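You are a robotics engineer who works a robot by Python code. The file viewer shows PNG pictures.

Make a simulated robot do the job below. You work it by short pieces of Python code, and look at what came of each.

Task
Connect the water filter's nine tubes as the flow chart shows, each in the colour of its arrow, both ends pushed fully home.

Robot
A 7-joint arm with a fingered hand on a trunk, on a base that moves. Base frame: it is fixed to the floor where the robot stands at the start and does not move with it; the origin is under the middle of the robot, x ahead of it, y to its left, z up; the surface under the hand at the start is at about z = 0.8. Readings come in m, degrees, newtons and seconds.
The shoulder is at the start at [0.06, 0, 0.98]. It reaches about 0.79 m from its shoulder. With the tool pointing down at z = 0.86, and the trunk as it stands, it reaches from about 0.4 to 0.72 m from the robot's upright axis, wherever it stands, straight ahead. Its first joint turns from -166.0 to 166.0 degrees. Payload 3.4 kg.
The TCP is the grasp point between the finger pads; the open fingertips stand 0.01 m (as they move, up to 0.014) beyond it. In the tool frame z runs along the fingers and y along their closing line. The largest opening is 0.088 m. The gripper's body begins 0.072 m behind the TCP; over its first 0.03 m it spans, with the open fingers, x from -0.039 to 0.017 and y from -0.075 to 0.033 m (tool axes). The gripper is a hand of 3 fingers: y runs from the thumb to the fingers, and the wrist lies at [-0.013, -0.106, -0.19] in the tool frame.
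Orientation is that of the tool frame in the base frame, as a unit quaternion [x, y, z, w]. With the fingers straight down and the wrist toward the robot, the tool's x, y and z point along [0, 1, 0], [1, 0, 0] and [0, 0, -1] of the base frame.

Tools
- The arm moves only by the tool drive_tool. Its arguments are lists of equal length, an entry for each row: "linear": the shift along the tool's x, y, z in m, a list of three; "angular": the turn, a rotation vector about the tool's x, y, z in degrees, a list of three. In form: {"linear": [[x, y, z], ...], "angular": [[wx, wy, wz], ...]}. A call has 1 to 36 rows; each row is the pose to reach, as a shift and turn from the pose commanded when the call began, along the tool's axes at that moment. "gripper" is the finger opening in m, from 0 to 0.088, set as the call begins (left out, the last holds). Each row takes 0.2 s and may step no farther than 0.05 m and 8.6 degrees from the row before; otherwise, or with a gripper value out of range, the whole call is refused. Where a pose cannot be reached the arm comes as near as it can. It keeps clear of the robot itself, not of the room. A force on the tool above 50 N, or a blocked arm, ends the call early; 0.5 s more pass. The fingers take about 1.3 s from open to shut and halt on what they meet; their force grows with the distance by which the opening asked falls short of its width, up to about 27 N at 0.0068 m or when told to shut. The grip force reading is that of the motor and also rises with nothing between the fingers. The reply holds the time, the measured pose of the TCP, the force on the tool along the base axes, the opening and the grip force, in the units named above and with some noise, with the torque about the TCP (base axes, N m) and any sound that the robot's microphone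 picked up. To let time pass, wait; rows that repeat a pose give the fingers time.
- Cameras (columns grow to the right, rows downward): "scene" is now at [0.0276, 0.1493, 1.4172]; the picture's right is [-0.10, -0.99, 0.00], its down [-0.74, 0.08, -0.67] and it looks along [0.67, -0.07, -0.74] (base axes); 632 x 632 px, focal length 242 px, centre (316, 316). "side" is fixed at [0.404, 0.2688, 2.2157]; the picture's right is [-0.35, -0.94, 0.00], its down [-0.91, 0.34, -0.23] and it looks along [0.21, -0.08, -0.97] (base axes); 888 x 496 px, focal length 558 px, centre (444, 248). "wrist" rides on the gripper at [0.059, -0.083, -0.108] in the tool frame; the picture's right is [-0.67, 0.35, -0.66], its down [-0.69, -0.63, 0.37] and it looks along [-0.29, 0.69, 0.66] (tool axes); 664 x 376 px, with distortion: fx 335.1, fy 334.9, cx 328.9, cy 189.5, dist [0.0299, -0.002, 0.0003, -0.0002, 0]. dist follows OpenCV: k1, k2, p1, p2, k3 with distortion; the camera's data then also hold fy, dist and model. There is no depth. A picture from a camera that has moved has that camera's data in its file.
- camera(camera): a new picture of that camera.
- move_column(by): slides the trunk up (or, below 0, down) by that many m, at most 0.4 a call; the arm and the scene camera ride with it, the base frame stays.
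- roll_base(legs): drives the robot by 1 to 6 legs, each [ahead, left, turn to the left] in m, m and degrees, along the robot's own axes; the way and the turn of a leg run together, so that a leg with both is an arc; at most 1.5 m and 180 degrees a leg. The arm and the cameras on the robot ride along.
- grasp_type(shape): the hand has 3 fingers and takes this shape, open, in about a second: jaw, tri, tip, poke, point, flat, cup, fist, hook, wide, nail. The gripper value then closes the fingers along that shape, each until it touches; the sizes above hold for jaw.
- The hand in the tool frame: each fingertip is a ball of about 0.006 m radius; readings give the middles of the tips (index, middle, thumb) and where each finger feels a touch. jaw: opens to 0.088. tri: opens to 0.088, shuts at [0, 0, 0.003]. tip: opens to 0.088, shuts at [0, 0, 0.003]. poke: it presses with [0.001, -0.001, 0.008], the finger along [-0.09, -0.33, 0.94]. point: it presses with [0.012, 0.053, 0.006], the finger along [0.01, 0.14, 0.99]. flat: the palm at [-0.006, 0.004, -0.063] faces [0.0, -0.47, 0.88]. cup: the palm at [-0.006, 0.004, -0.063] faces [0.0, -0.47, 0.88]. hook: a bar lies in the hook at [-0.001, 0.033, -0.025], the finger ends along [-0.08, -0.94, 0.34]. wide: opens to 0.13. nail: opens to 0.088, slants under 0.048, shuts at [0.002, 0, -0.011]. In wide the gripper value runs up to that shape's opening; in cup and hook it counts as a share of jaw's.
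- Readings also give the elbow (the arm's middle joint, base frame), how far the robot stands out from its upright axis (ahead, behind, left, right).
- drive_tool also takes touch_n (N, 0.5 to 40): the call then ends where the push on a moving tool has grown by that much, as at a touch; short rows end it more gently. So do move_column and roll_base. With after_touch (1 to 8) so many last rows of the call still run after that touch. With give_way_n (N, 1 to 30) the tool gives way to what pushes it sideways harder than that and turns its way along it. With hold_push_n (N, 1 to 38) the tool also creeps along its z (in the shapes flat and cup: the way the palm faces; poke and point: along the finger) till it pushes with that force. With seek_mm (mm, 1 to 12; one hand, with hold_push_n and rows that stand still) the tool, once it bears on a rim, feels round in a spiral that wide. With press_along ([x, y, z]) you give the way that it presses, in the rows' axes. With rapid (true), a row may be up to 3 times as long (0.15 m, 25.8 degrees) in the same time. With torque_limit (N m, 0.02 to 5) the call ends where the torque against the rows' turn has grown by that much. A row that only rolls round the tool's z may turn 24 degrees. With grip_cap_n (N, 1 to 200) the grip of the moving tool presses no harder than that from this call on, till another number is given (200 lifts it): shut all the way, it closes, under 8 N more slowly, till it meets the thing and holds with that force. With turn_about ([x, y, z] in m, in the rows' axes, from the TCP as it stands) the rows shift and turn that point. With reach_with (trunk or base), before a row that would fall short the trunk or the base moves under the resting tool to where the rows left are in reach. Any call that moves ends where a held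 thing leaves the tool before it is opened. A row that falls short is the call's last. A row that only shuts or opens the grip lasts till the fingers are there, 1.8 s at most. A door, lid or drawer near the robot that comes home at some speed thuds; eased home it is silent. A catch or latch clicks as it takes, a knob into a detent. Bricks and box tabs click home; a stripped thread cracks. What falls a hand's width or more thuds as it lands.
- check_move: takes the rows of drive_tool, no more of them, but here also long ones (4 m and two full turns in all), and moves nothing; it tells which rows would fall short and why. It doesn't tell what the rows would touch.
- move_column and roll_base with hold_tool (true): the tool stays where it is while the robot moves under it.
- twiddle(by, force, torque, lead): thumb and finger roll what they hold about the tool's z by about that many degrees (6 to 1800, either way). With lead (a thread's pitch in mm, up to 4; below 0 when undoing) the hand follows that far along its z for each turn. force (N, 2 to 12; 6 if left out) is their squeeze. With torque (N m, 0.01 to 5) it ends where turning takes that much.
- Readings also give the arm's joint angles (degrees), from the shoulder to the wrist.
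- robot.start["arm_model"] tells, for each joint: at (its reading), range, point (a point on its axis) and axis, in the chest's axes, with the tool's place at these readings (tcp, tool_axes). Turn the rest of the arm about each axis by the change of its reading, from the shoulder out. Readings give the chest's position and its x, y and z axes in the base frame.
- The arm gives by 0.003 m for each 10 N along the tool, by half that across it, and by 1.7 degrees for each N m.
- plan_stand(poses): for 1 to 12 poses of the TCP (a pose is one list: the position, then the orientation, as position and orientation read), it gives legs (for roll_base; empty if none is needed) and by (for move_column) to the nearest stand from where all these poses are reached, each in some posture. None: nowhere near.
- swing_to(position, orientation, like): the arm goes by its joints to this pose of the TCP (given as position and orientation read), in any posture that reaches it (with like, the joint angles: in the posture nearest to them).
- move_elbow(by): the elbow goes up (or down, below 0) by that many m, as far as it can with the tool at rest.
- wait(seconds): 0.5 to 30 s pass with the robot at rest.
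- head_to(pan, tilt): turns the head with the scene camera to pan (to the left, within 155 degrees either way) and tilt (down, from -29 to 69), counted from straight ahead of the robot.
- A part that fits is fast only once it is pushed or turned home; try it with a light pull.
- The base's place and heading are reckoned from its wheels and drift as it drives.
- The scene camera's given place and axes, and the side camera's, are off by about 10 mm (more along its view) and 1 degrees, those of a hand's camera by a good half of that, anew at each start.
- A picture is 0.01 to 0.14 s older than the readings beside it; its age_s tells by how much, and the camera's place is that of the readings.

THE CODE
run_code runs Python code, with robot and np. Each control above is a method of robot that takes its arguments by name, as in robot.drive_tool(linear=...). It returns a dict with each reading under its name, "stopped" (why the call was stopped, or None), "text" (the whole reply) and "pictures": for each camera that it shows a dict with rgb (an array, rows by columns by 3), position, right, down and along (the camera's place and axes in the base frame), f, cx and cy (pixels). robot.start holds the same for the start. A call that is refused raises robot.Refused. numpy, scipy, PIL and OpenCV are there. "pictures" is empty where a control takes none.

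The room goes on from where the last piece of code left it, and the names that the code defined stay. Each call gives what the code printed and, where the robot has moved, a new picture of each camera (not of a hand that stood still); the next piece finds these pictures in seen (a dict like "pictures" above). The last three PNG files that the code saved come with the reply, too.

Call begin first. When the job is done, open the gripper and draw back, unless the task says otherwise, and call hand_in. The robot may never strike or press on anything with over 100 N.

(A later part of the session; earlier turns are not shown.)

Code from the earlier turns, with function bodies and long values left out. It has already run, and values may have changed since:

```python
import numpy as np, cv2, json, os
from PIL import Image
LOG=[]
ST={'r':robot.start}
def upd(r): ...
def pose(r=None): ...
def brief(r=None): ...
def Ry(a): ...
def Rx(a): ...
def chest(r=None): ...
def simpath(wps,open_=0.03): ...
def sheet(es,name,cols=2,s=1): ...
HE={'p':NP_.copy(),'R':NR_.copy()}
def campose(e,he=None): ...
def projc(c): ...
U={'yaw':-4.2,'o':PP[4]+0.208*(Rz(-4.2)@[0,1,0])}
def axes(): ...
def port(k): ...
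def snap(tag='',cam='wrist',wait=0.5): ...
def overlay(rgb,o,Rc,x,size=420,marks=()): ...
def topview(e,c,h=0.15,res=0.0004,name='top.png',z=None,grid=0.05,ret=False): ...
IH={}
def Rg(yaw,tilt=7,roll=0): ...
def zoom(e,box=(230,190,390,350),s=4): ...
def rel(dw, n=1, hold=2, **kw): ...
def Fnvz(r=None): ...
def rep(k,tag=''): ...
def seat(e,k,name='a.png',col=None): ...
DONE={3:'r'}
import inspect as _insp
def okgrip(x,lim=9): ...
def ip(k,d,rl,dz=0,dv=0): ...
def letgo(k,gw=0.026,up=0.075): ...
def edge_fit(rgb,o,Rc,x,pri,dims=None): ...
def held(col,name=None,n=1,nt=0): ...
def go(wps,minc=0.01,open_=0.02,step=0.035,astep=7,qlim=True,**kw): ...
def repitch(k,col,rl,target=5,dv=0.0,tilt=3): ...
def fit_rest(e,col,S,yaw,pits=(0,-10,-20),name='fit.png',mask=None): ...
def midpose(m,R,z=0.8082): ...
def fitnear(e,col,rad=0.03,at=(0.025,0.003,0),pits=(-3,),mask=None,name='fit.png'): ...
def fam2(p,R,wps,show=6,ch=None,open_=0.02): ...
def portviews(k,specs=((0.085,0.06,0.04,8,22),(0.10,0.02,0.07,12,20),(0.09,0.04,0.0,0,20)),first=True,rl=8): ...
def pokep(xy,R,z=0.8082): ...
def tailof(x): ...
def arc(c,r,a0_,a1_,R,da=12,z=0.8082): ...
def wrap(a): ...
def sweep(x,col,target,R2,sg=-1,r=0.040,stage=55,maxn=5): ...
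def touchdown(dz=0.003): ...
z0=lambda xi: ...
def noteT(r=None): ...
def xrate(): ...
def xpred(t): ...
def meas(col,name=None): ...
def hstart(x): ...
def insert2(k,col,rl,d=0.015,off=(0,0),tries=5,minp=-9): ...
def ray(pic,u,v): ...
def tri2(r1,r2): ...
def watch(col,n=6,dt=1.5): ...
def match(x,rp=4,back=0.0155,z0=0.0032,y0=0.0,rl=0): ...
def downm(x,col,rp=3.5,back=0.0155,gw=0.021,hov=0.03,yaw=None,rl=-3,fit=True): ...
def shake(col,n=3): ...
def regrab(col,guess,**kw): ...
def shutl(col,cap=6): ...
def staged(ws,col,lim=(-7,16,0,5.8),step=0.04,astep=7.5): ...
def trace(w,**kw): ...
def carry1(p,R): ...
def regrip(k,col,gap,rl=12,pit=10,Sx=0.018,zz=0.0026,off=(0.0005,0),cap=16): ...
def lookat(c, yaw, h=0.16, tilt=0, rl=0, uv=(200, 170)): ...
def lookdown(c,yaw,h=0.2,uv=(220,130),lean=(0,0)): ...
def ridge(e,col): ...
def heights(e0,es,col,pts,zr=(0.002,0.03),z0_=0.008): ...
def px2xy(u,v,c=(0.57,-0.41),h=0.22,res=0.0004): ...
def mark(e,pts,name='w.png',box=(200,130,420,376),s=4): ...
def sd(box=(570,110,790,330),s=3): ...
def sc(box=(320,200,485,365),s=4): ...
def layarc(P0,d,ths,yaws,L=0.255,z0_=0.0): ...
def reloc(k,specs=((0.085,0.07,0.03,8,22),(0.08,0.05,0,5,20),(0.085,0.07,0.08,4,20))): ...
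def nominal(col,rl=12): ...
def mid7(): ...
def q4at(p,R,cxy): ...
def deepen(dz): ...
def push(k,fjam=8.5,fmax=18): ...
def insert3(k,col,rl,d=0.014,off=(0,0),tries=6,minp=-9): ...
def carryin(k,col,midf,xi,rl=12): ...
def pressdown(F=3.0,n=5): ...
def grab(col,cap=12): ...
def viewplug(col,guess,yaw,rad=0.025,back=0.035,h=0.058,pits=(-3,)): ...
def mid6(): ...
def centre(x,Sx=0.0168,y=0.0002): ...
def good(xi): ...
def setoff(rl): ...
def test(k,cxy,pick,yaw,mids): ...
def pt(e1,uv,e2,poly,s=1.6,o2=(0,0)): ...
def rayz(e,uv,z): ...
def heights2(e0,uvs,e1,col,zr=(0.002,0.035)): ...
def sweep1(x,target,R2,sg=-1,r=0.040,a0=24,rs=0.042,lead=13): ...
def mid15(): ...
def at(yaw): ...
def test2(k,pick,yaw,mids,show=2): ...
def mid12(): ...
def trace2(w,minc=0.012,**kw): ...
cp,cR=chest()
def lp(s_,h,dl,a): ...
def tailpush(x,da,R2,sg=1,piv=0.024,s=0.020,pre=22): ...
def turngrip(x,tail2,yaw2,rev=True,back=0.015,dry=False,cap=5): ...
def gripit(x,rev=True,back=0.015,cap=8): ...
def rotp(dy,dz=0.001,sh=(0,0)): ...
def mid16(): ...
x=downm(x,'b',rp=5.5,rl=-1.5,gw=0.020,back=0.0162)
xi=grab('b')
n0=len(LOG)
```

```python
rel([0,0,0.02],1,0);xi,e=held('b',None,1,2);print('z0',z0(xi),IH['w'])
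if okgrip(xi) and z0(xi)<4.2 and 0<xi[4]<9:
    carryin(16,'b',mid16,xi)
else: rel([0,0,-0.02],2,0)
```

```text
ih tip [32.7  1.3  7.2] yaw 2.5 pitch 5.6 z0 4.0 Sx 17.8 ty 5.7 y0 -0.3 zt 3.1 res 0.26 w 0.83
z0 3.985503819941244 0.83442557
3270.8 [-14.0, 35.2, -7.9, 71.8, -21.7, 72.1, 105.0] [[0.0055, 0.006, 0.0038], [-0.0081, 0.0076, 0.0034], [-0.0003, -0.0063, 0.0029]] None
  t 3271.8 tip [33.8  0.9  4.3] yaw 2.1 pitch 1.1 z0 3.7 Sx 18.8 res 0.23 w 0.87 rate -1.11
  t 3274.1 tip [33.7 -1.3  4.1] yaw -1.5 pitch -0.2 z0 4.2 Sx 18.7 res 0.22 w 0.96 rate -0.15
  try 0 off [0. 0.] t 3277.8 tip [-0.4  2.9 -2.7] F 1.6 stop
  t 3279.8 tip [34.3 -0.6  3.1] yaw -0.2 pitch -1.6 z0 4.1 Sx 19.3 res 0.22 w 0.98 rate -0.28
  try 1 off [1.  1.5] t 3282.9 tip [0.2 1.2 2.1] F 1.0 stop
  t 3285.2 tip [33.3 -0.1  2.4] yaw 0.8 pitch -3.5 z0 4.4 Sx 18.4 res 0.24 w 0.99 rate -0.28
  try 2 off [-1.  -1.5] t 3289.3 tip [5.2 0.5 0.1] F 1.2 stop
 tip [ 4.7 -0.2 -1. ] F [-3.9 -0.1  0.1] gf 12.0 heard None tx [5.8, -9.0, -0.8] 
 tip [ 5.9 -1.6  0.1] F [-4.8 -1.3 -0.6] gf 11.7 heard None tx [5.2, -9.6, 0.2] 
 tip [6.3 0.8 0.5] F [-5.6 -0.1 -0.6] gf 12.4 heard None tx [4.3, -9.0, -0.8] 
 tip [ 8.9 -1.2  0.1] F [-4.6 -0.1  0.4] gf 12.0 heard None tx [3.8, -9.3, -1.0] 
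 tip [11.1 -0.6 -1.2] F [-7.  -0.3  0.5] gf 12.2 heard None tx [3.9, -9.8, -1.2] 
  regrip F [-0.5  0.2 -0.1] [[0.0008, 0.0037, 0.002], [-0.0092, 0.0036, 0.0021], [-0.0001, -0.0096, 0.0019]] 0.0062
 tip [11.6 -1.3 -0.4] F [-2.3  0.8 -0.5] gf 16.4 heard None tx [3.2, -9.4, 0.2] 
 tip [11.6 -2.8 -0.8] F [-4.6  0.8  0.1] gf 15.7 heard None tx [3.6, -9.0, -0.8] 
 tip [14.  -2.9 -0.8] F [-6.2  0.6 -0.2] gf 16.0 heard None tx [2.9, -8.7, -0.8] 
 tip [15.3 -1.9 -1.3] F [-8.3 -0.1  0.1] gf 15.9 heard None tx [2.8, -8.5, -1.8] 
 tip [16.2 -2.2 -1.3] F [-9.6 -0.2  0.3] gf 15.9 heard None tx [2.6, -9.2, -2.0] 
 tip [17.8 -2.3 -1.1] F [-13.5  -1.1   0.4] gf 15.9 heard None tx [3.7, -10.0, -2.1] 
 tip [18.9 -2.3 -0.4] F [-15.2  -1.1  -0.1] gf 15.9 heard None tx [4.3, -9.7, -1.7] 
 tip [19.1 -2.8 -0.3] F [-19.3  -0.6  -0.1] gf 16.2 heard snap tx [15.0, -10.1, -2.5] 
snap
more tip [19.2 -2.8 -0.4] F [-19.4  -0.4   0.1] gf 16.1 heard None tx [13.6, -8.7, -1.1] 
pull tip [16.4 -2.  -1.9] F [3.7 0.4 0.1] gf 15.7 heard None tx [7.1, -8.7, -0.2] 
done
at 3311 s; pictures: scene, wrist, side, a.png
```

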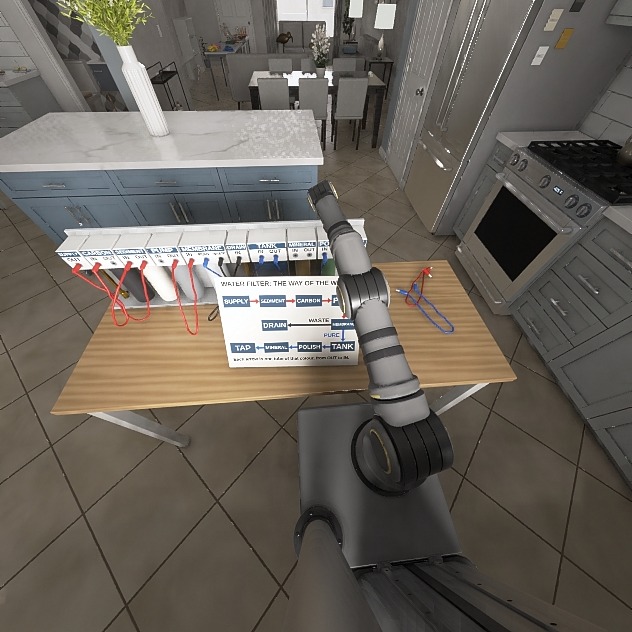

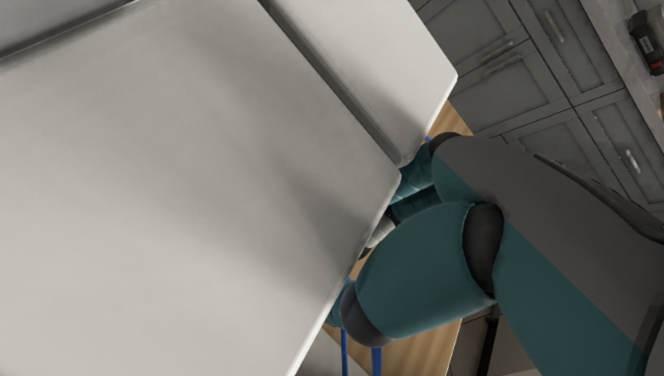

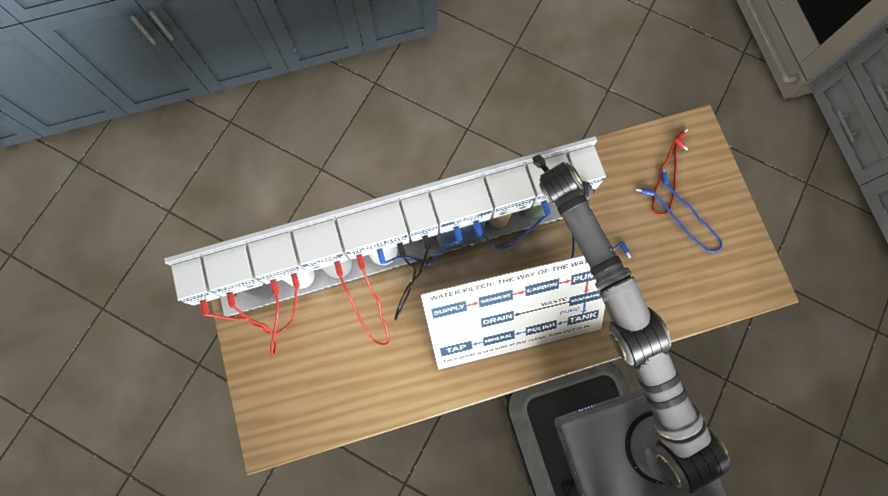

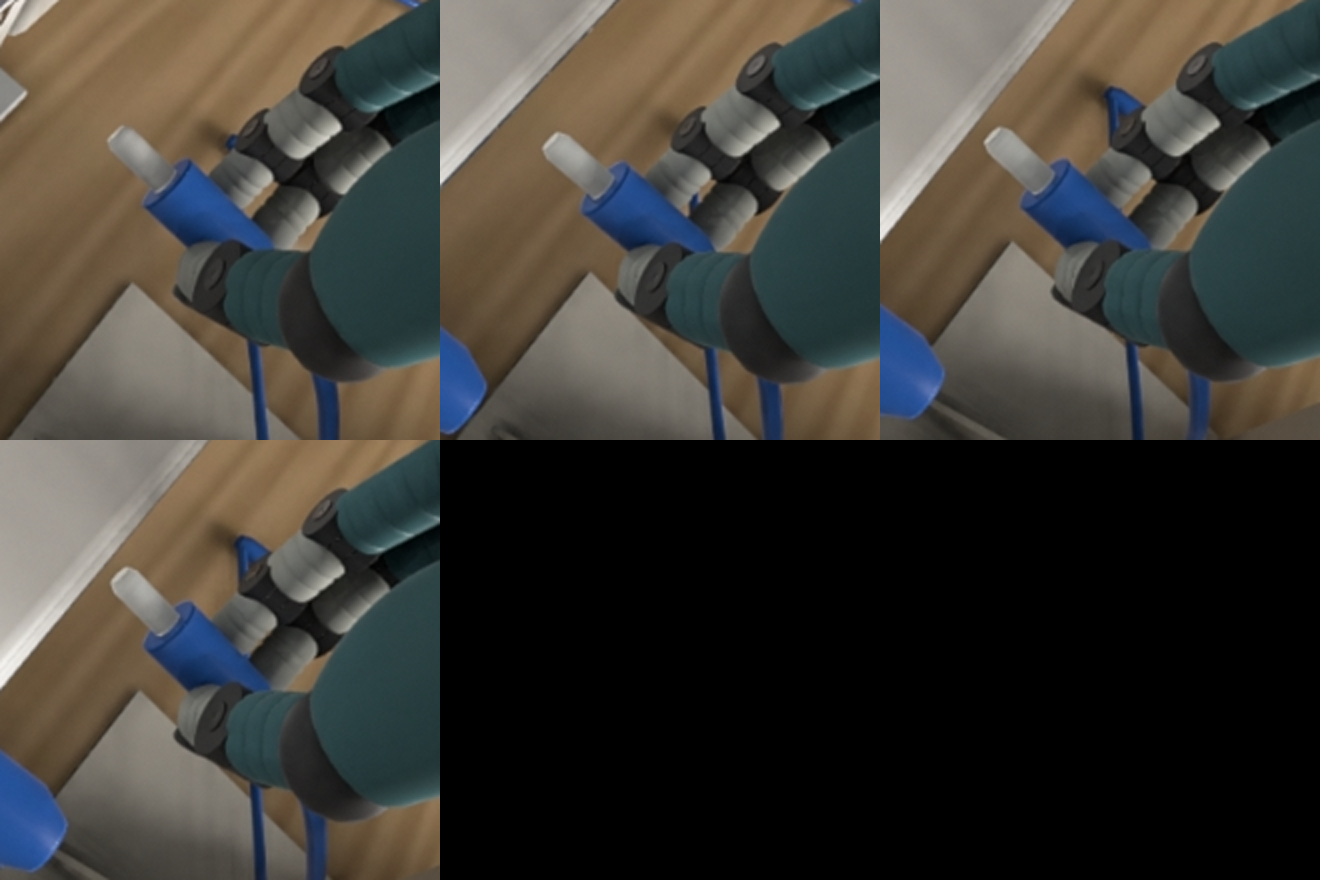

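```python
letgo(16,gw=0.022,up=0.05)
N,V,Z=axes()
go((port(16)-N*0.085+Z*0.065+V*0.02,Rg(2,20,10)),minc=0.006,qlim=False)
e=snap(); seat(e,16); print(DONE)
go([((0.60,-0.20,1.13),Rg(0,10,5)),((0.56,-0.36,1.10),Rg(10,5,0))],qlim=False)
e1=snap();brief()
```

```text
{3: 'r', 8: 'b', 11: 'b', 9: 'k', 10: 'k', 0: 'r', 4: 'r', 1: 'r', 7: 'r', 6: 'r', 15: 'b', 12: 'b', 16: 'b'}
t 3321.0 p [ 0.5582 -0.3642  1.1002] x [0.981 0.173 0.084] z [ 0.083  0.015 -0.996] F [1.3, 1.1, 0.1] w 0.0228 gf 0.1 q [-1.7, 17.4, -20.6, 90.4, -29.4, 53.5, 75.7] stop None
at 3321 s; pictures: scene, wrist, side, a.png
```

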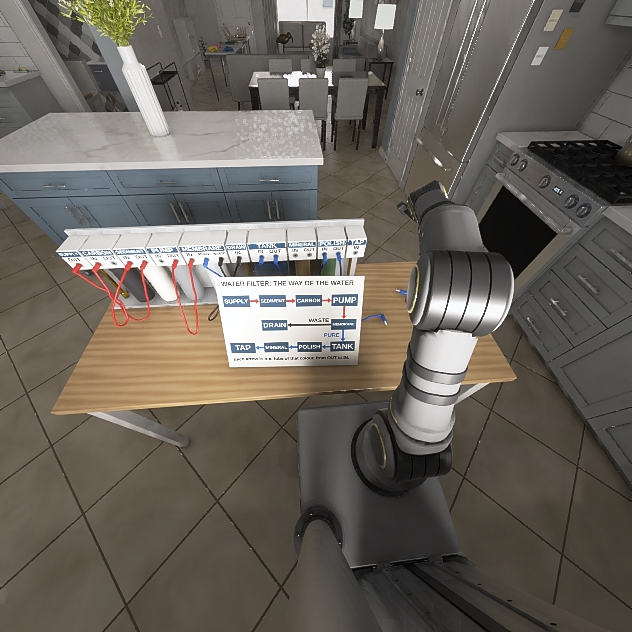

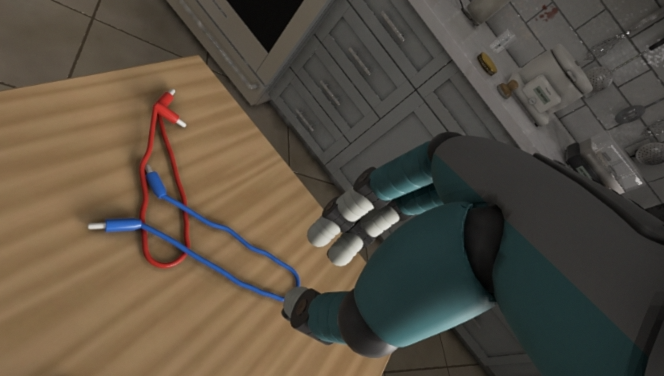

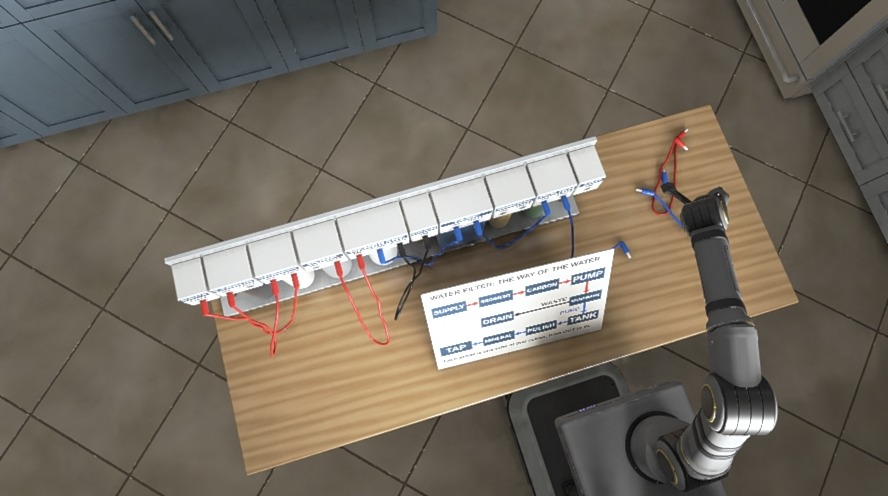

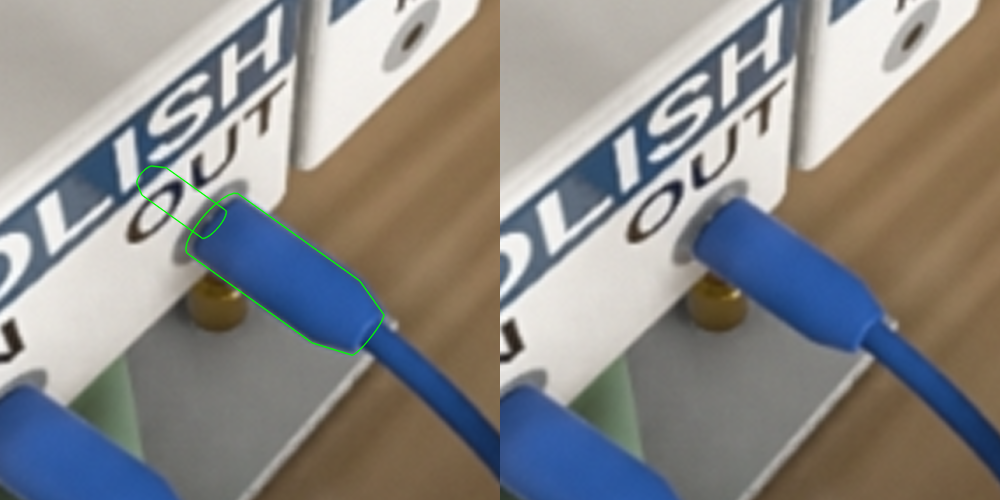

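```python
N,V,Z=axes()
def gapview(k,d=0.070,up=0.06,dv=0.0,tl=12,yw=0):
    go((port(k)-N*d+Z*up+V*dv,Rg(U['yaw']+yw,tl,8)),minc=0.006,qlim=False);e=snap();o,Rc=campose(e)
    print('cam to face',((port(k)-o)@N).round(4));return e
go([((0.60,-0.20,1.13),Rg(0,10,5))],qlim=False)
e=gapview(16,d=0.068,up=0.045,dv=0.02,tl=16)
a=seat(e,16,name=None);b=seat(e,15,name=None);Image.fromarray(np.hstack([b,a])).save('a.png')
```

```text
cam to face 0.036
at 3325 s; pictures: scene, wrist, side, a.png
```

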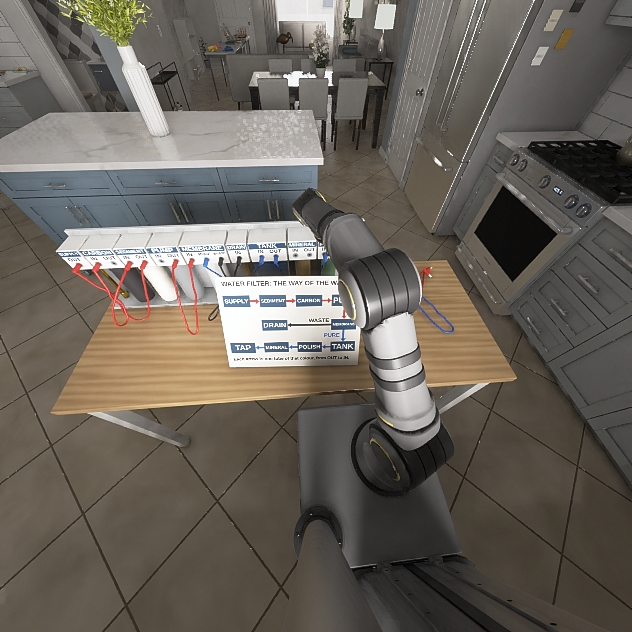

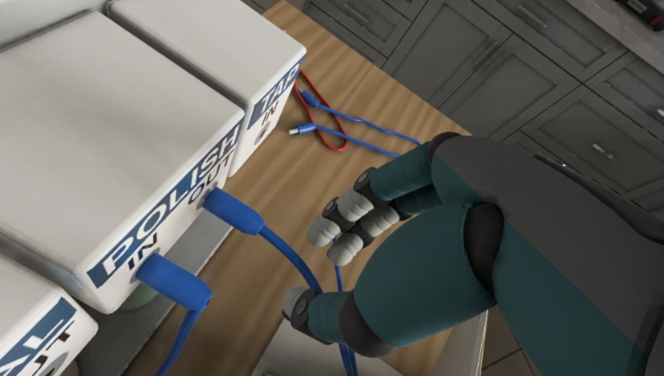

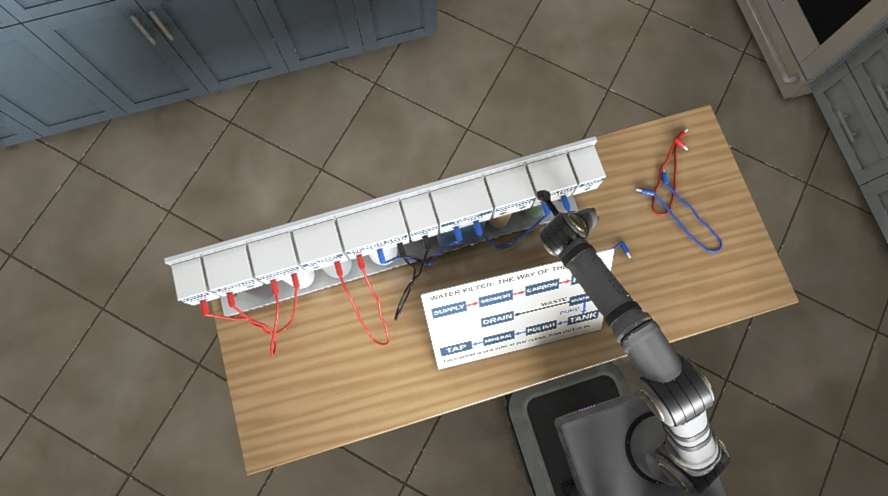

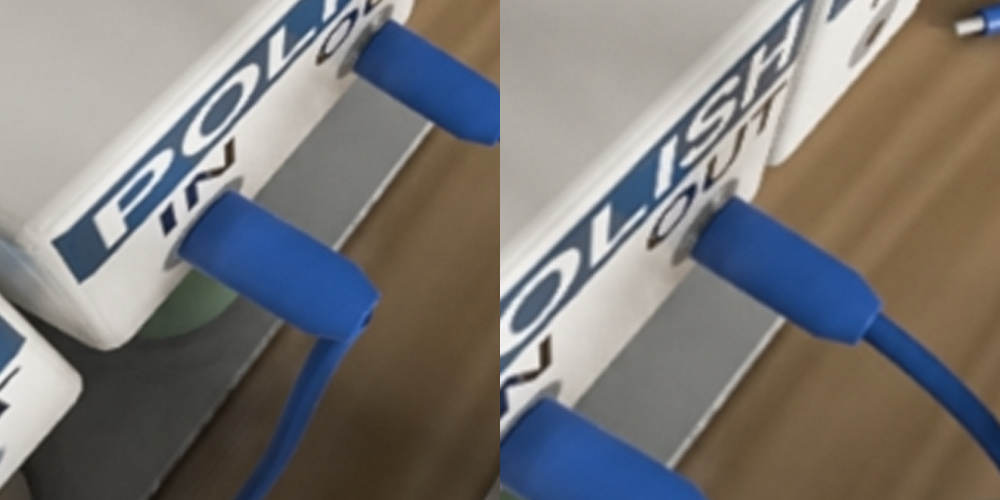

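```python
go([ip(16,0.02,12,0.04)],minc=0.004,qlim=False)
regrip(16,'b',0.002,Sx=0.0215,pit=10)
for i in range(9):
    F=Fnvz();cor=V*np.clip(F[1]*0.0003,-0.0004,0.0004)+Z*np.clip(F[2]*0.0003,-0.0004,0.0004)
    r=rel(N*0.0011+cor,1,2);rep(16)
    t=r.get('touch')
    if -Fnvz()[0]>15 or not t or t[2] is None: break
f=-Fnvz()[0];rel(-N*max(0,f-3)*0.0002,1,2);rep(16)
letgo(16,gw=0.022,up=0.05)
e=gapview(16,d=0.068,up=0.045,dv=0.02,tl=16)
a=seat(e,16,name=None);b=seat(e,15,name=None);Image.fromarray(np.hstack([b,a])).save('a.png')
```

```text
F [ 1.7 -1.5  1. ] [[0.0022, 0.0057, 0.0042], [-0.0087, 0.004, 0.0034], [-0.0005, -0.0067, 0.0041]] 0.006
 tip [13.5 -1.4  4.5] F [-1.2 -1.5  0.5] gf 4.9 heard None tx [4.9, -8.1, -1.8] 
 tip [13.3 -1.7  3.7] F [-2.7 -0.9  0.7] gf 5.1 heard None tx [5.0, -7.6, -1.7] 
 tip [14.6 -3.1  5.3] F [-3.5 -1.2  1.3] gf 5.2 heard None tx [4.8, -7.2, -2.4] 
 tip [17.1 -3.8  5.2] F [-4.3 -0.3  1.2] gf 4.9 heard None tx [5.3, -9.6, -0.5] 
 tip [18.2 -4.5  6.6] F [-3.3 -1.5  2.3] gf 5.1 heard None tx [4.5, -10.4, -0.2] 
 tip [19.4 -2.4  8.1] F [-2.4 -1.4  2.9] gf 5.0 heard None tx [4.9, -9.5, 0.0] 
 tip [19.7 -4.4  6.9] F [-2.5 -0.5  2.6] gf 4.9 heard None tx [5.1, -9.9, -0.9] 
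 tip [20.  -2.7  7.8] F [-2.8 -1.2  3.2] gf 5.4 heard None tx [5.5, -11.5, -1.4] 
 tip [22.1 -4.8  7.7] F [-3.  -0.6  3.2] gf 4.9 heard None tx [3.0, -12.3, -1.4] 
 tip [22.2 -4.8  7.8] F [-2.1 -0.5  3.3] gf 5.2 heard None tx [3.4, -11.9, -1.9] 
cam to face 0.04
at 3345 s; pictures: scene, wrist, side, a.png
```

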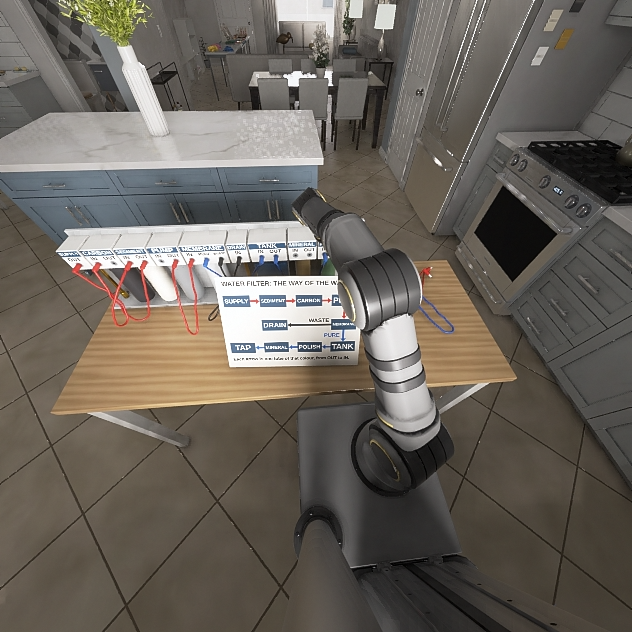

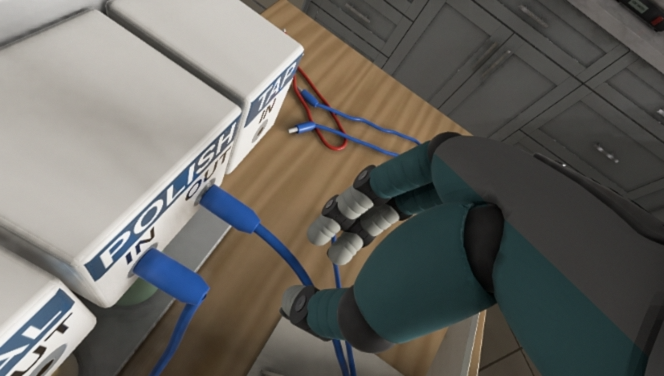

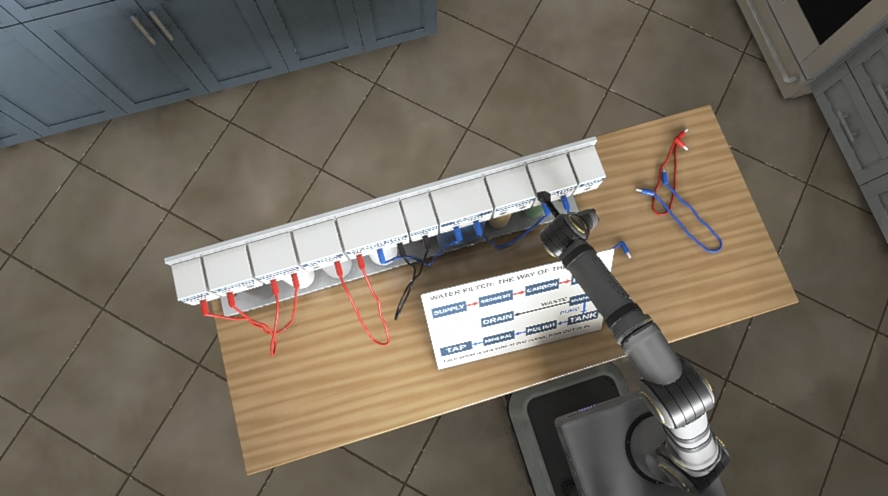

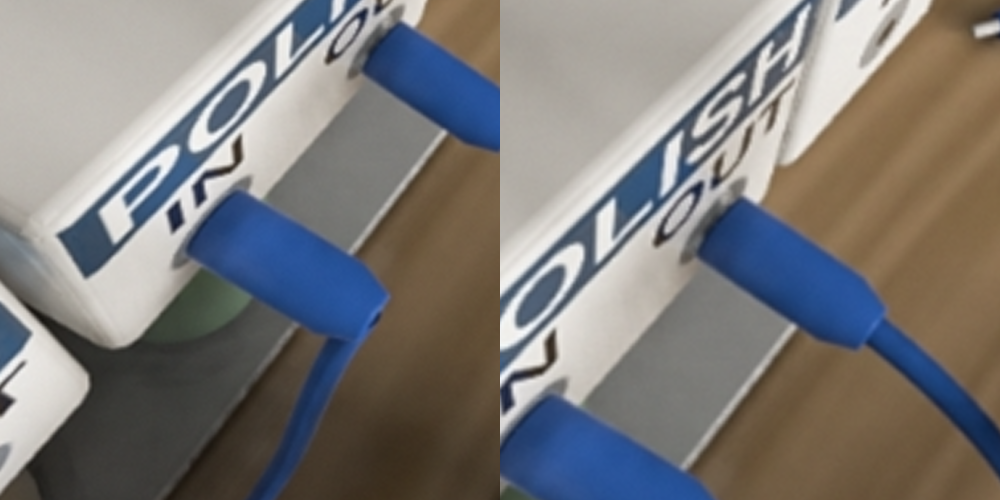

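```python
e=gapview(16,d=0.062,up=0.05,dv=0.03,tl=7)
def big(e,k,h=0.02,n=480):
    N,V,Z=axes();o,Rc=campose(e);c=projc((port(k)-N*0.004-o)@Rc);hh=h*335/((port(k)-o)@Rc)[2];s=n/(2*hh)
    return cv2.warpAffine(e['pic']['rgb'],np.array([[s,0,n/2-s*(c[0]-0.5)-0.5],[0,s,n/2-s*(c[1]-0.5)-0.5]]),(n,n),flags=cv2.INTER_CUBIC)
a=big(e,16)
e2=gapview(15,d=0.062,up=0.05,dv=0.03,tl=7);b=big(e2,15)
Image.fromarray(np.hstack([b,a])).save('a.png')
```

```text
cam to face 0.0149
cam to face 0.0155
at 3348 s; pictures: scene, wrist, side, a.png
```

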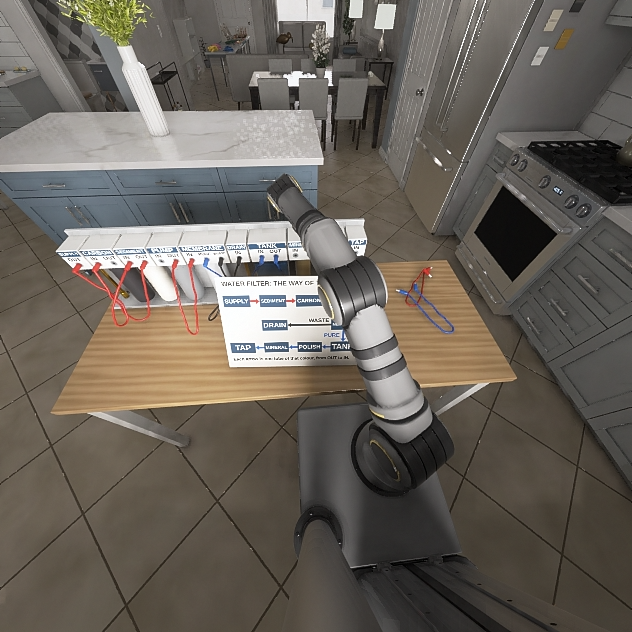

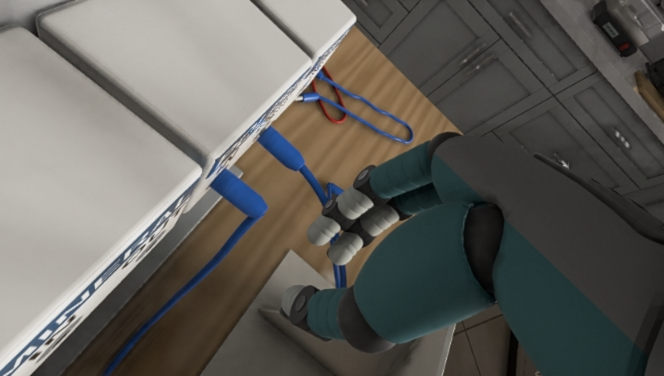

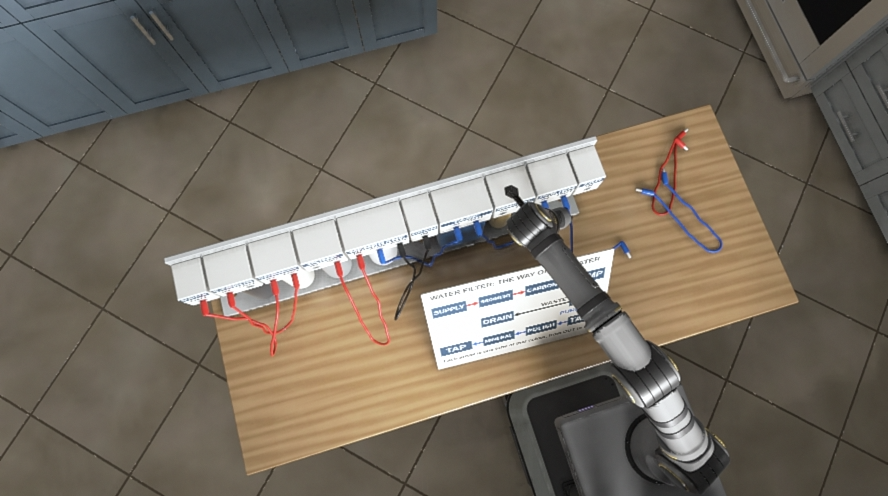

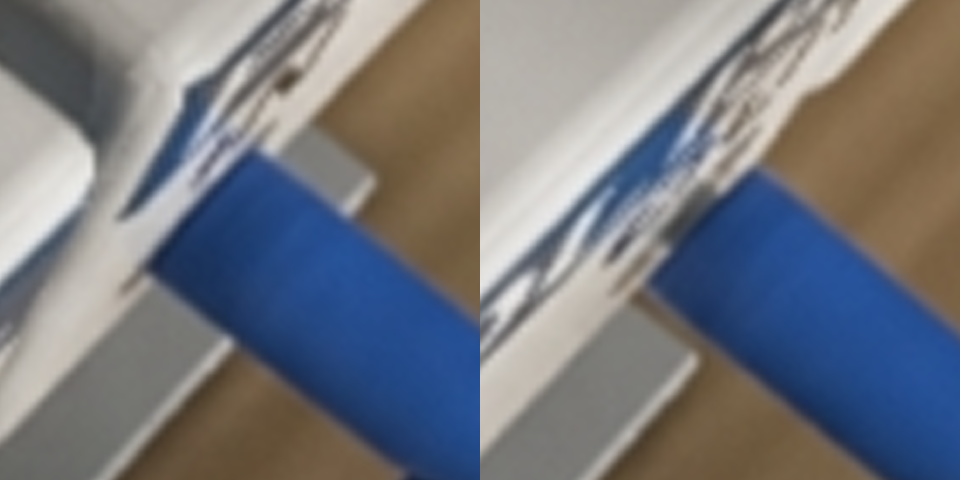

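```python
def repush(k,col,gap=0.002,fmax=17,Sx=0.020,zz=0.0006,n=10):
    N,V,Z=axes();nominal(col);go([ip(k,0.02,12,0.04)],minc=0.004,qlim=False)
    r=regrip(k,col,gap,Sx=Sx,pit=12,zz=zz);print('gf',r['finger_force'])
    if r['finger_force']<12: deepen(0.002);print('gf',ST['r']['finger_force'])
    for i in range(n):
        F=Fnvz();cor=V*np.clip(F[1]*0.0003,-0.0004,0.0004)+Z*np.clip(F[2]*0.0003,-0.0004,0.0004)
        r=rel(N*0.0011+cor,1,2);rep(k);t=r.get('touch')
        if -Fnvz()[0]>fmax or not t or t[2] is None or r['finger_force']<8: break
    f=-Fnvz()[0];rel(-N*max(0,f-4)*0.00018,1,2);rep(k)
    letgo(k,gw=0.022,up=0.05)
repush(16,'b')
e=gapview(16,d=0.062,up=0.05,dv=0.03,tl=7);Image.fromarray(np.hstack([b,a,big(e,16)])).save('a.png')
```

```text
F [-1.2 -0.2 -0.2] [[0.006, 0.0075, 0.0039], [-0.0078, 0.0058, 0.0031], [0.0001, -0.0069, 0.0037]] 0.0087
gf 14.6
 tip [12.6 -1.   2.3] F [-3.3 -0.9  0.4] gf 16.1 heard None tx [4.8, -8.0, -0.1] 
 tip [12.9 -0.9  2.3] F [-4.5 -1.6  0.1] gf 16.1 heard None tx [5.2, -8.7, 0.2] 
 tip [12.8 -0.7  1.8] F [-6.4 -1.2  0.7] gf 15.2 heard None tx [4.8, -7.8, -1.3] 
 tip [12.8 -0.7  1.7] F [-7.6 -1.   0.5] gf 16.0 heard None tx [3.6, -8.5, -1.0] 
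 tip [13.3 -0.9  2. ] F [-9.5 -1.8 -0.1] gf 15.8 heard None tx [3.4, -9.4, -0.9] 
 tip [14.8 -0.8  1.9] F [-10.5  -1.5   0.3] gf 15.8 heard None tx [4.0, -8.1, -0.3] 
 tip [15.1 -1.7  3. ] F [-11.8  -2.    0.2] gf 16.7 heard None tx [4.3, -8.9, -1.5] 
 tip [15.4 -2.   2.8] F [-15.8  -0.8   0.5] gf 15.9 heard None tx [3.8, -7.8, -0.9] 
 tip [16.  -0.6  2.5] F [-17.6  -1.3  -0.3] gf 15.7 heard None tx [4.4, -7.8, -2.0] 
 tip [16.2 -1.7  4.2] F [-11.7  -0.1   1.2] gf 16.6 heard None tx [4.1, -8.2, -1.6] 
cam to face 0.0175
at 3368 s; pictures: scene, wrist, side, a.png
```

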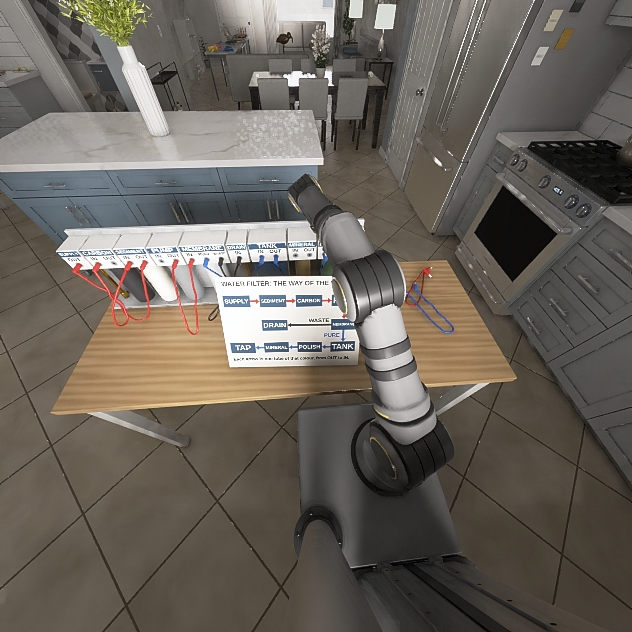

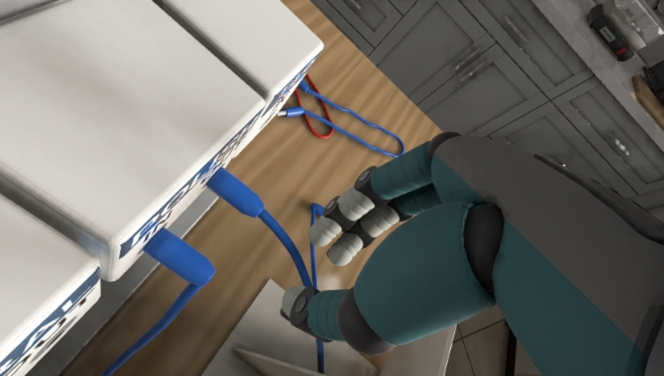

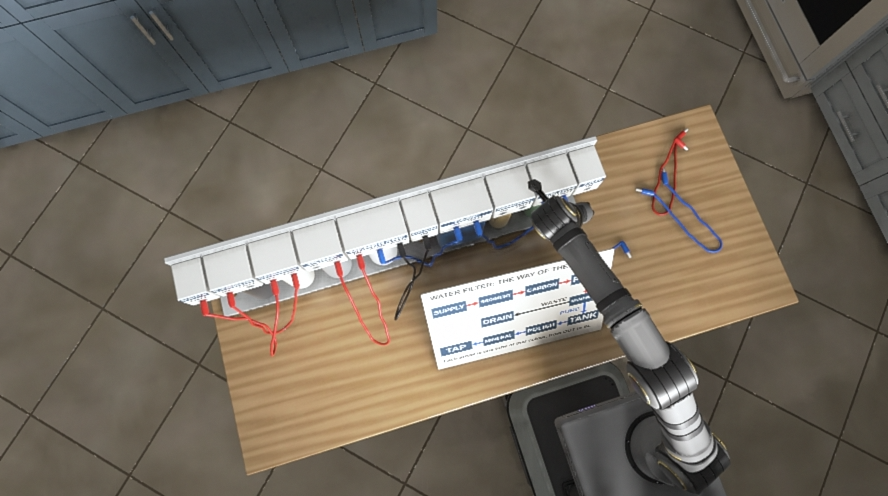

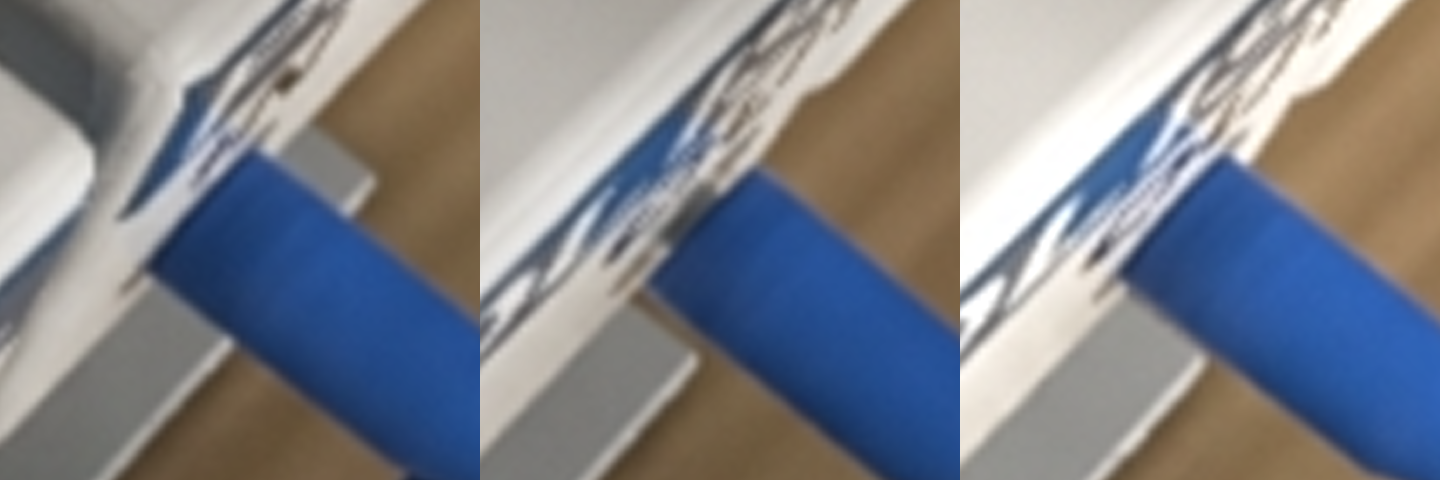

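```python
p,R=lookdown((0.55,-0.245),65,h=0.24,uv=(190,170));print(p)
w=[((0.60,-0.20,1.13),Rg(0,10,5)),((0.56,-0.36,1.08),Rg(15,5,0)),((0.54,-0.37,0.98),Rg(50,0,0)),(p,R)];print(simpath(w))
go(w,qlim=False);e0=snap();topview(e0,(0.54,-0.25),h=0.14,res=0.00035);brief()
```

```text
[ 0.5284 -0.3069  0.912 ]
({'table': 0.0958, 'unit': 0.0568, 'chart': 0.0364}, 0.0001, array([ 27.,  40.,   9.,  87., -10.,  51.,   7.]), 34.3)
t 3372.9 p [ 0.5283 -0.3028  0.9105] x [ 0.413  0.91  -0.035] z [-0.517  0.202 -0.832] F [-0.8, -0.3, 0.2] w 0.0218 gf 0.0 q [26.4, 39.3, 8.2, 87.7, -9.3, 50.2, 7.2] stop None
at 3373 s; pictures: scene, wrist, side, top.png
```

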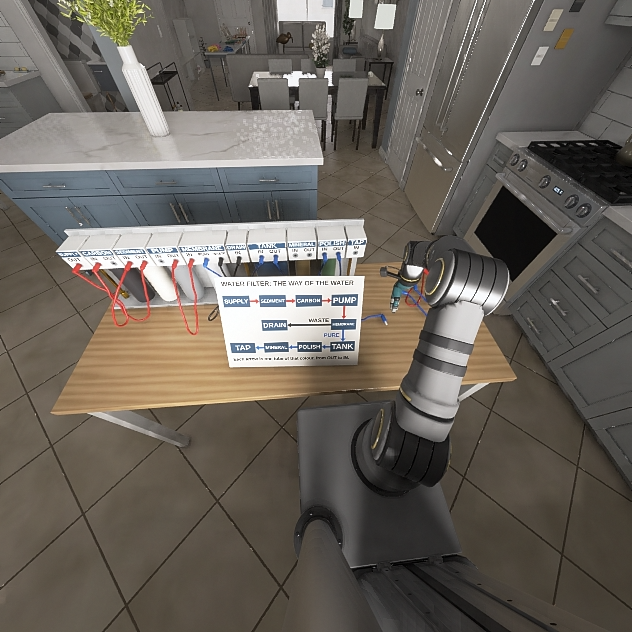

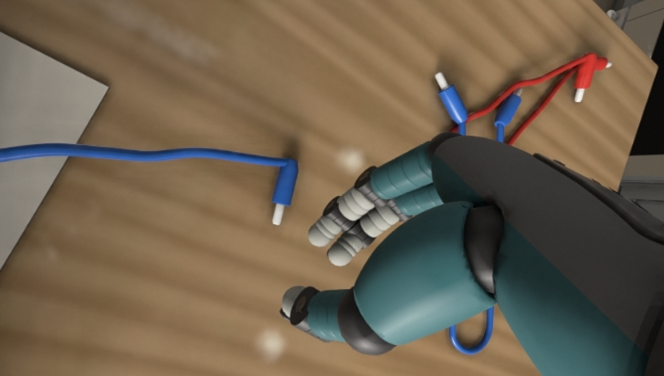

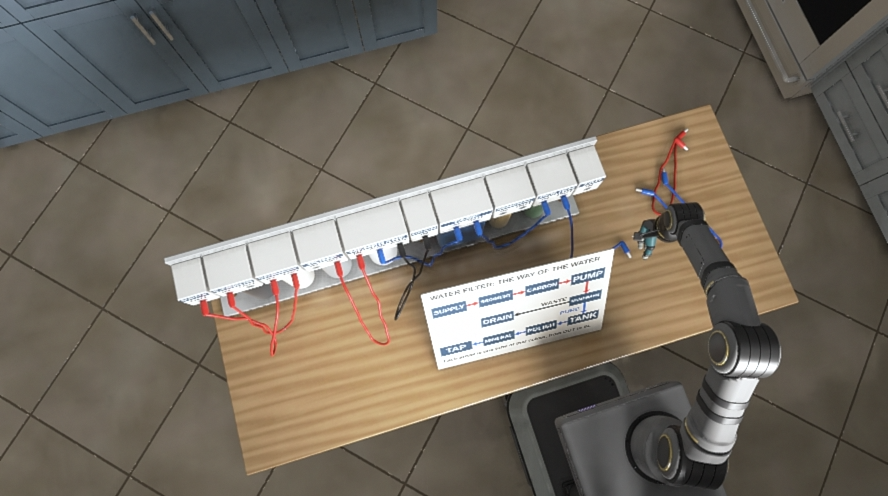

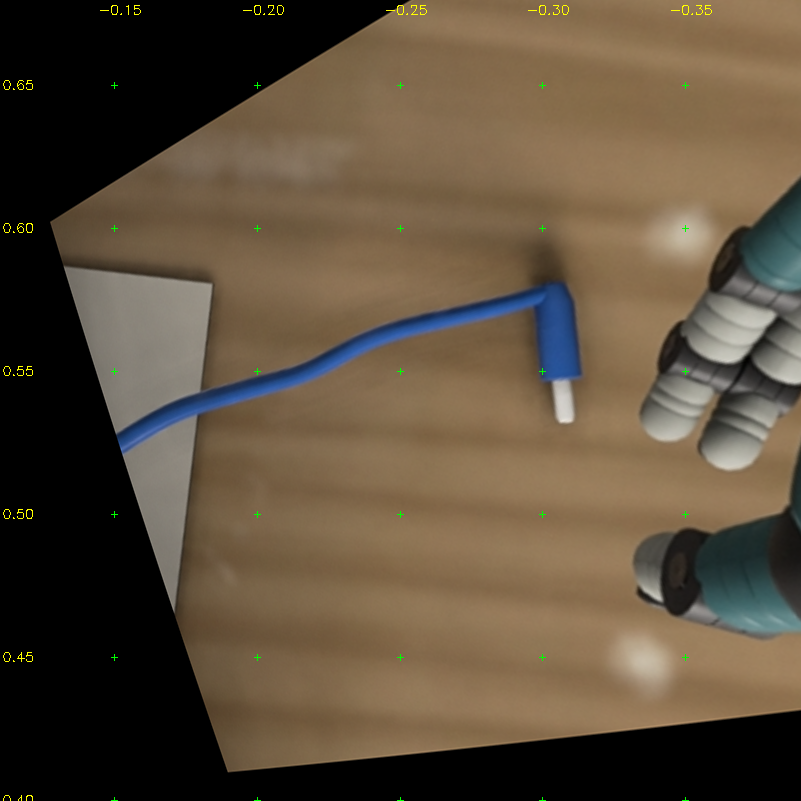

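```python
nominal('b')
def test3(k,cxy,pick,yaw,mids,show=4):
    ch=(np.r_[cxy,1.105],cR);p=np.r_[pick,0.81];R=Rg(yaw,5.5,0)@Rx(-1.5)
    w=[(p+[0,0,0.01],R)]+[(a,Rg(y,4,r_)) for a,y,r_ in mids]+[ip(k,0.04,12,0.012,-0.008),ip(k,-0.018,12)]
    print('--',k,cxy,pick,yaw);return fam2(p,R,w,show=show,ch=ch)
cR=chest()[1]
for yaw in (185,165):
  mids=[((0.565,-0.30,0.90),yaw-10,0),((0.575,-0.29,1.0),140,0),((0.59,-0.27,1.08),85,0),((0.605,-0.22,1.10),35,4),((0.615,-0.12,1.10),5,10)]
  for cxy in ((0.068,-0.03),):
    print(q4at(*ip(13,-0.018,12),cxy));test3(13,cxy,(0.564,-0.305),yaw,mids)
print([j['range'] for j in robot.start['arm_model']['joints']] if 'joints' in robot.start['arm_model'] else robot.start['arm_model'])
```

```text
(np.float64(38.0), 0.0001)
-- 13 (0.068, -0.03) (0.564, -0.305) 185
(np.float64(38.0), 0.0001)
-- 13 (0.068, -0.03) (0.564, -0.305) 165
{'at': [-18.97, -15.34, -41.77, 78.89, 4.62, 78.6, -24.44], 'range': [[-164.0, 164.0], [-84.0, 118.0], [-147.0, 147.0], [2.0, 147.0], [-164.0, 164.0], [-115.0, 115.0], [-172.0, 172.0]], 'point': [[0.0606, -0.0002, -0.1532], [0.0607, -0.0003, 0.0003], [0.0412, -0.007, 0.0757], [0.0264, -0.0363, 0.2582], [0.0948, -0.0769, 0.327], [0.2706, -0.1625, 0.407], [0.3127, -0.1625, 0.351]], 'axis': [[-0.0007, 0.0003, -1.0], [-0.3251, 0.9457, 0.0005], [-0.2495, -0.0863, 0.9645], [0.3651, 0.9141, 0.1762], [0.832, -0.4053, 0.3787], [0.3303, 0.9105, 0.2489], [0.6014, 0.0002, -0.799]], 'slides': [False, False, False, False, False, False, False], 'tcp': [0.3764, -0.1498, 0.2171], 'tool_axes': [[-0.0003, 1.0, 0.0001], [1.0, 0.0003, -0.0006], [-0.0006, 0.0001, -1.0]]}
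at 3373 s; pictures: none, as the robot has not moved
```

```python
for yaw in (175,155):
  mids=[((0.49,-0.35,0.90),yaw-5,0),((0.53,-0.32,1.0),135,0),((0.575,-0.28,1.08),85,0),((0.605,-0.22,1.10),35,4),((0.615,-0.12,1.10),5,10)]
  test3(13,(0.07,-0.01),(0.48,-0.36),yaw,mids)
for yaw in (-50,-85):
  mids=[((0.49,-0.37,0.87),yaw+5,0),((0.53,-0.35,0.99),-45,0),((0.57,-0.275,1.095),-32,2),((0.612,-0.15,1.10),-12,8)]
  test3(13,(0.07,-0.01),(0.49,-0.38),yaw,mids)
```

```text
-- 13 (0.07, -0.01) (0.48, -0.36) 175
-- 13 (0.07, -0.01) (0.48, -0.36) 155
-- 13 (0.07, -0.01) (0.49, -0.38) -50
3.1 [ 36.  67.  10.  66. -53.  67. 138.] -> [  0.  56.  30.  43. -50.  91. 114.] step 12 marg 22 chart 0.019 em 0.0002
4.7 [ 47.  70.  30.  66. -71.  76. 143.] -> [  6.  60.  49.  43. -65.  96. 117.] step 12 marg 16 chart 0.029 em 0.0002
5.8 [ 29.  66.  -1.  66. 138. -63. -46.] -> [ -4.  55.  18.  43. 140. -89. -68.] step 12 marg 21 chart 0.011 em 0.0002
6.4 [ 41.  68.  18.  66. 119. -71. -39.] -> [  3.  58.  38.  43. 124. -93. -64.] step 12 marg 20 chart 0.024 em 0.0002
-- 13 (0.07, -0.01) (0.49, -0.38) -85
at 3373 s; pictures: none, as the robot has not moved
```

```python
R=Rg(185,3,0);p=np.array([0.564,-0.305,0.81])
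w=[((0.52,-0.345,0.812),Rg(195,3,0)),((0.485,-0.38,0.812),Rg(205,3,0))]
qs=fam2(p,R,w,show=6)
print(simpath([((0.55,-0.32,0.93),Rg(100,3,0)),((0.56,-0.31,0.92),Rg(145,3,0)),((0.58,-0.305,0.86),Rg(185,3,0)),(p,R)]+w))
```

```text
1.8 [  35.   81.   23.   39.    6.   85. -125.] -> [  43.   78.   19.   44.   -4.   93. -148.] step 6 marg 22 chart 0.125 em 0.0000
2.2 [  27.   80.    1.   39.   27.   87. -132.] -> [  34.   77.   -3.   44.   17.   94. -156.] step 6 marg 16 chart 0.107 em 0.0000
2.5 [  42.   86.   44.   39.  -15.   85. -119.] -> [  50.   82.   40.   44.  -24.   95. -141.] step 6 marg 20 chart 0.134 em 0.0000
4.0 [  46.   92.   63.   39.  -35.   88. -113.] -> [  56.   89.   59.   44.  -42.   98. -135.] step 6 marg 17 chart 0.134 em 0.0000
5.3 [  17.   82.  -27.   39.   54.   92. -138.] -> [  22.   80.  -31.   44.   43.   99. -165.] step 6 marg 7 chart 0.081 em 0.0000
5.8 [  49.   98.   80.   39.  -53.   92. -109.] -> [  59.   96.   76.   44.  -59.  103. -131.] step 6 marg 12 chart 0.134 em 0.0000
({'table': 0.0045, 'unit': 0.0838, 'chart': 0.0336}, 0.0002, array([  51.,   83.,   44.,   44.,  -27.,   95., -140.]), 19.9)
at 3373 s; pictures: none, as the robot has not moved
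```

```python
go([((0.55,-0.32,0.93),Rg(100,3,0)),((0.56,-0.31,0.92),Rg(145,3,0)),((0.58,-0.305,0.87),Rg(185,3,0))],qlim=False)
x,e=viewplug('b',(0.548,-0.306),185,rad=0.012,back=0.025,h=0.05);print(tailof(x));brief()
turngrip(x,(0.505,-0.372),x[3]+22,rev=False,back=0.016,dry=True)
```

```text
[   1.8794    0.5475   -0.3075 -174.    ]
  [   0.5467   -0.3073    0.8061 -173.1717    0.7575] -> [   0.547    -0.3078    0.8066 -174.2059   -0.    ] res 0.60 w 0.94 c 31.6 low -0.2
in hand S [21.5  1.  46.8] yaw -1.1 pitch 5.0
[ 0.5808 -0.3044  0.8066]
t 3379.4 p [ 0.5725 -0.3064  0.8513] x [-0.993 -0.084  0.088] z [-0.088 -0.008 -0.996] F [-0.2, -0.6, 1.1] w 0.0218 gf 0.1 q [39.7, 84.5, 48.1, 33.3, -18.5, 92.9, -114.2] stop None
22.0 ({'table': 0.0045, 'unit': 0.099, 'chart': 0.1229}, 0.0001, array([  49.,   85.,   44.,   41.,  -28.,   97., -142.]), 17.8)
at 3379 s; pictures: scene, wrist, side, fit.png
```

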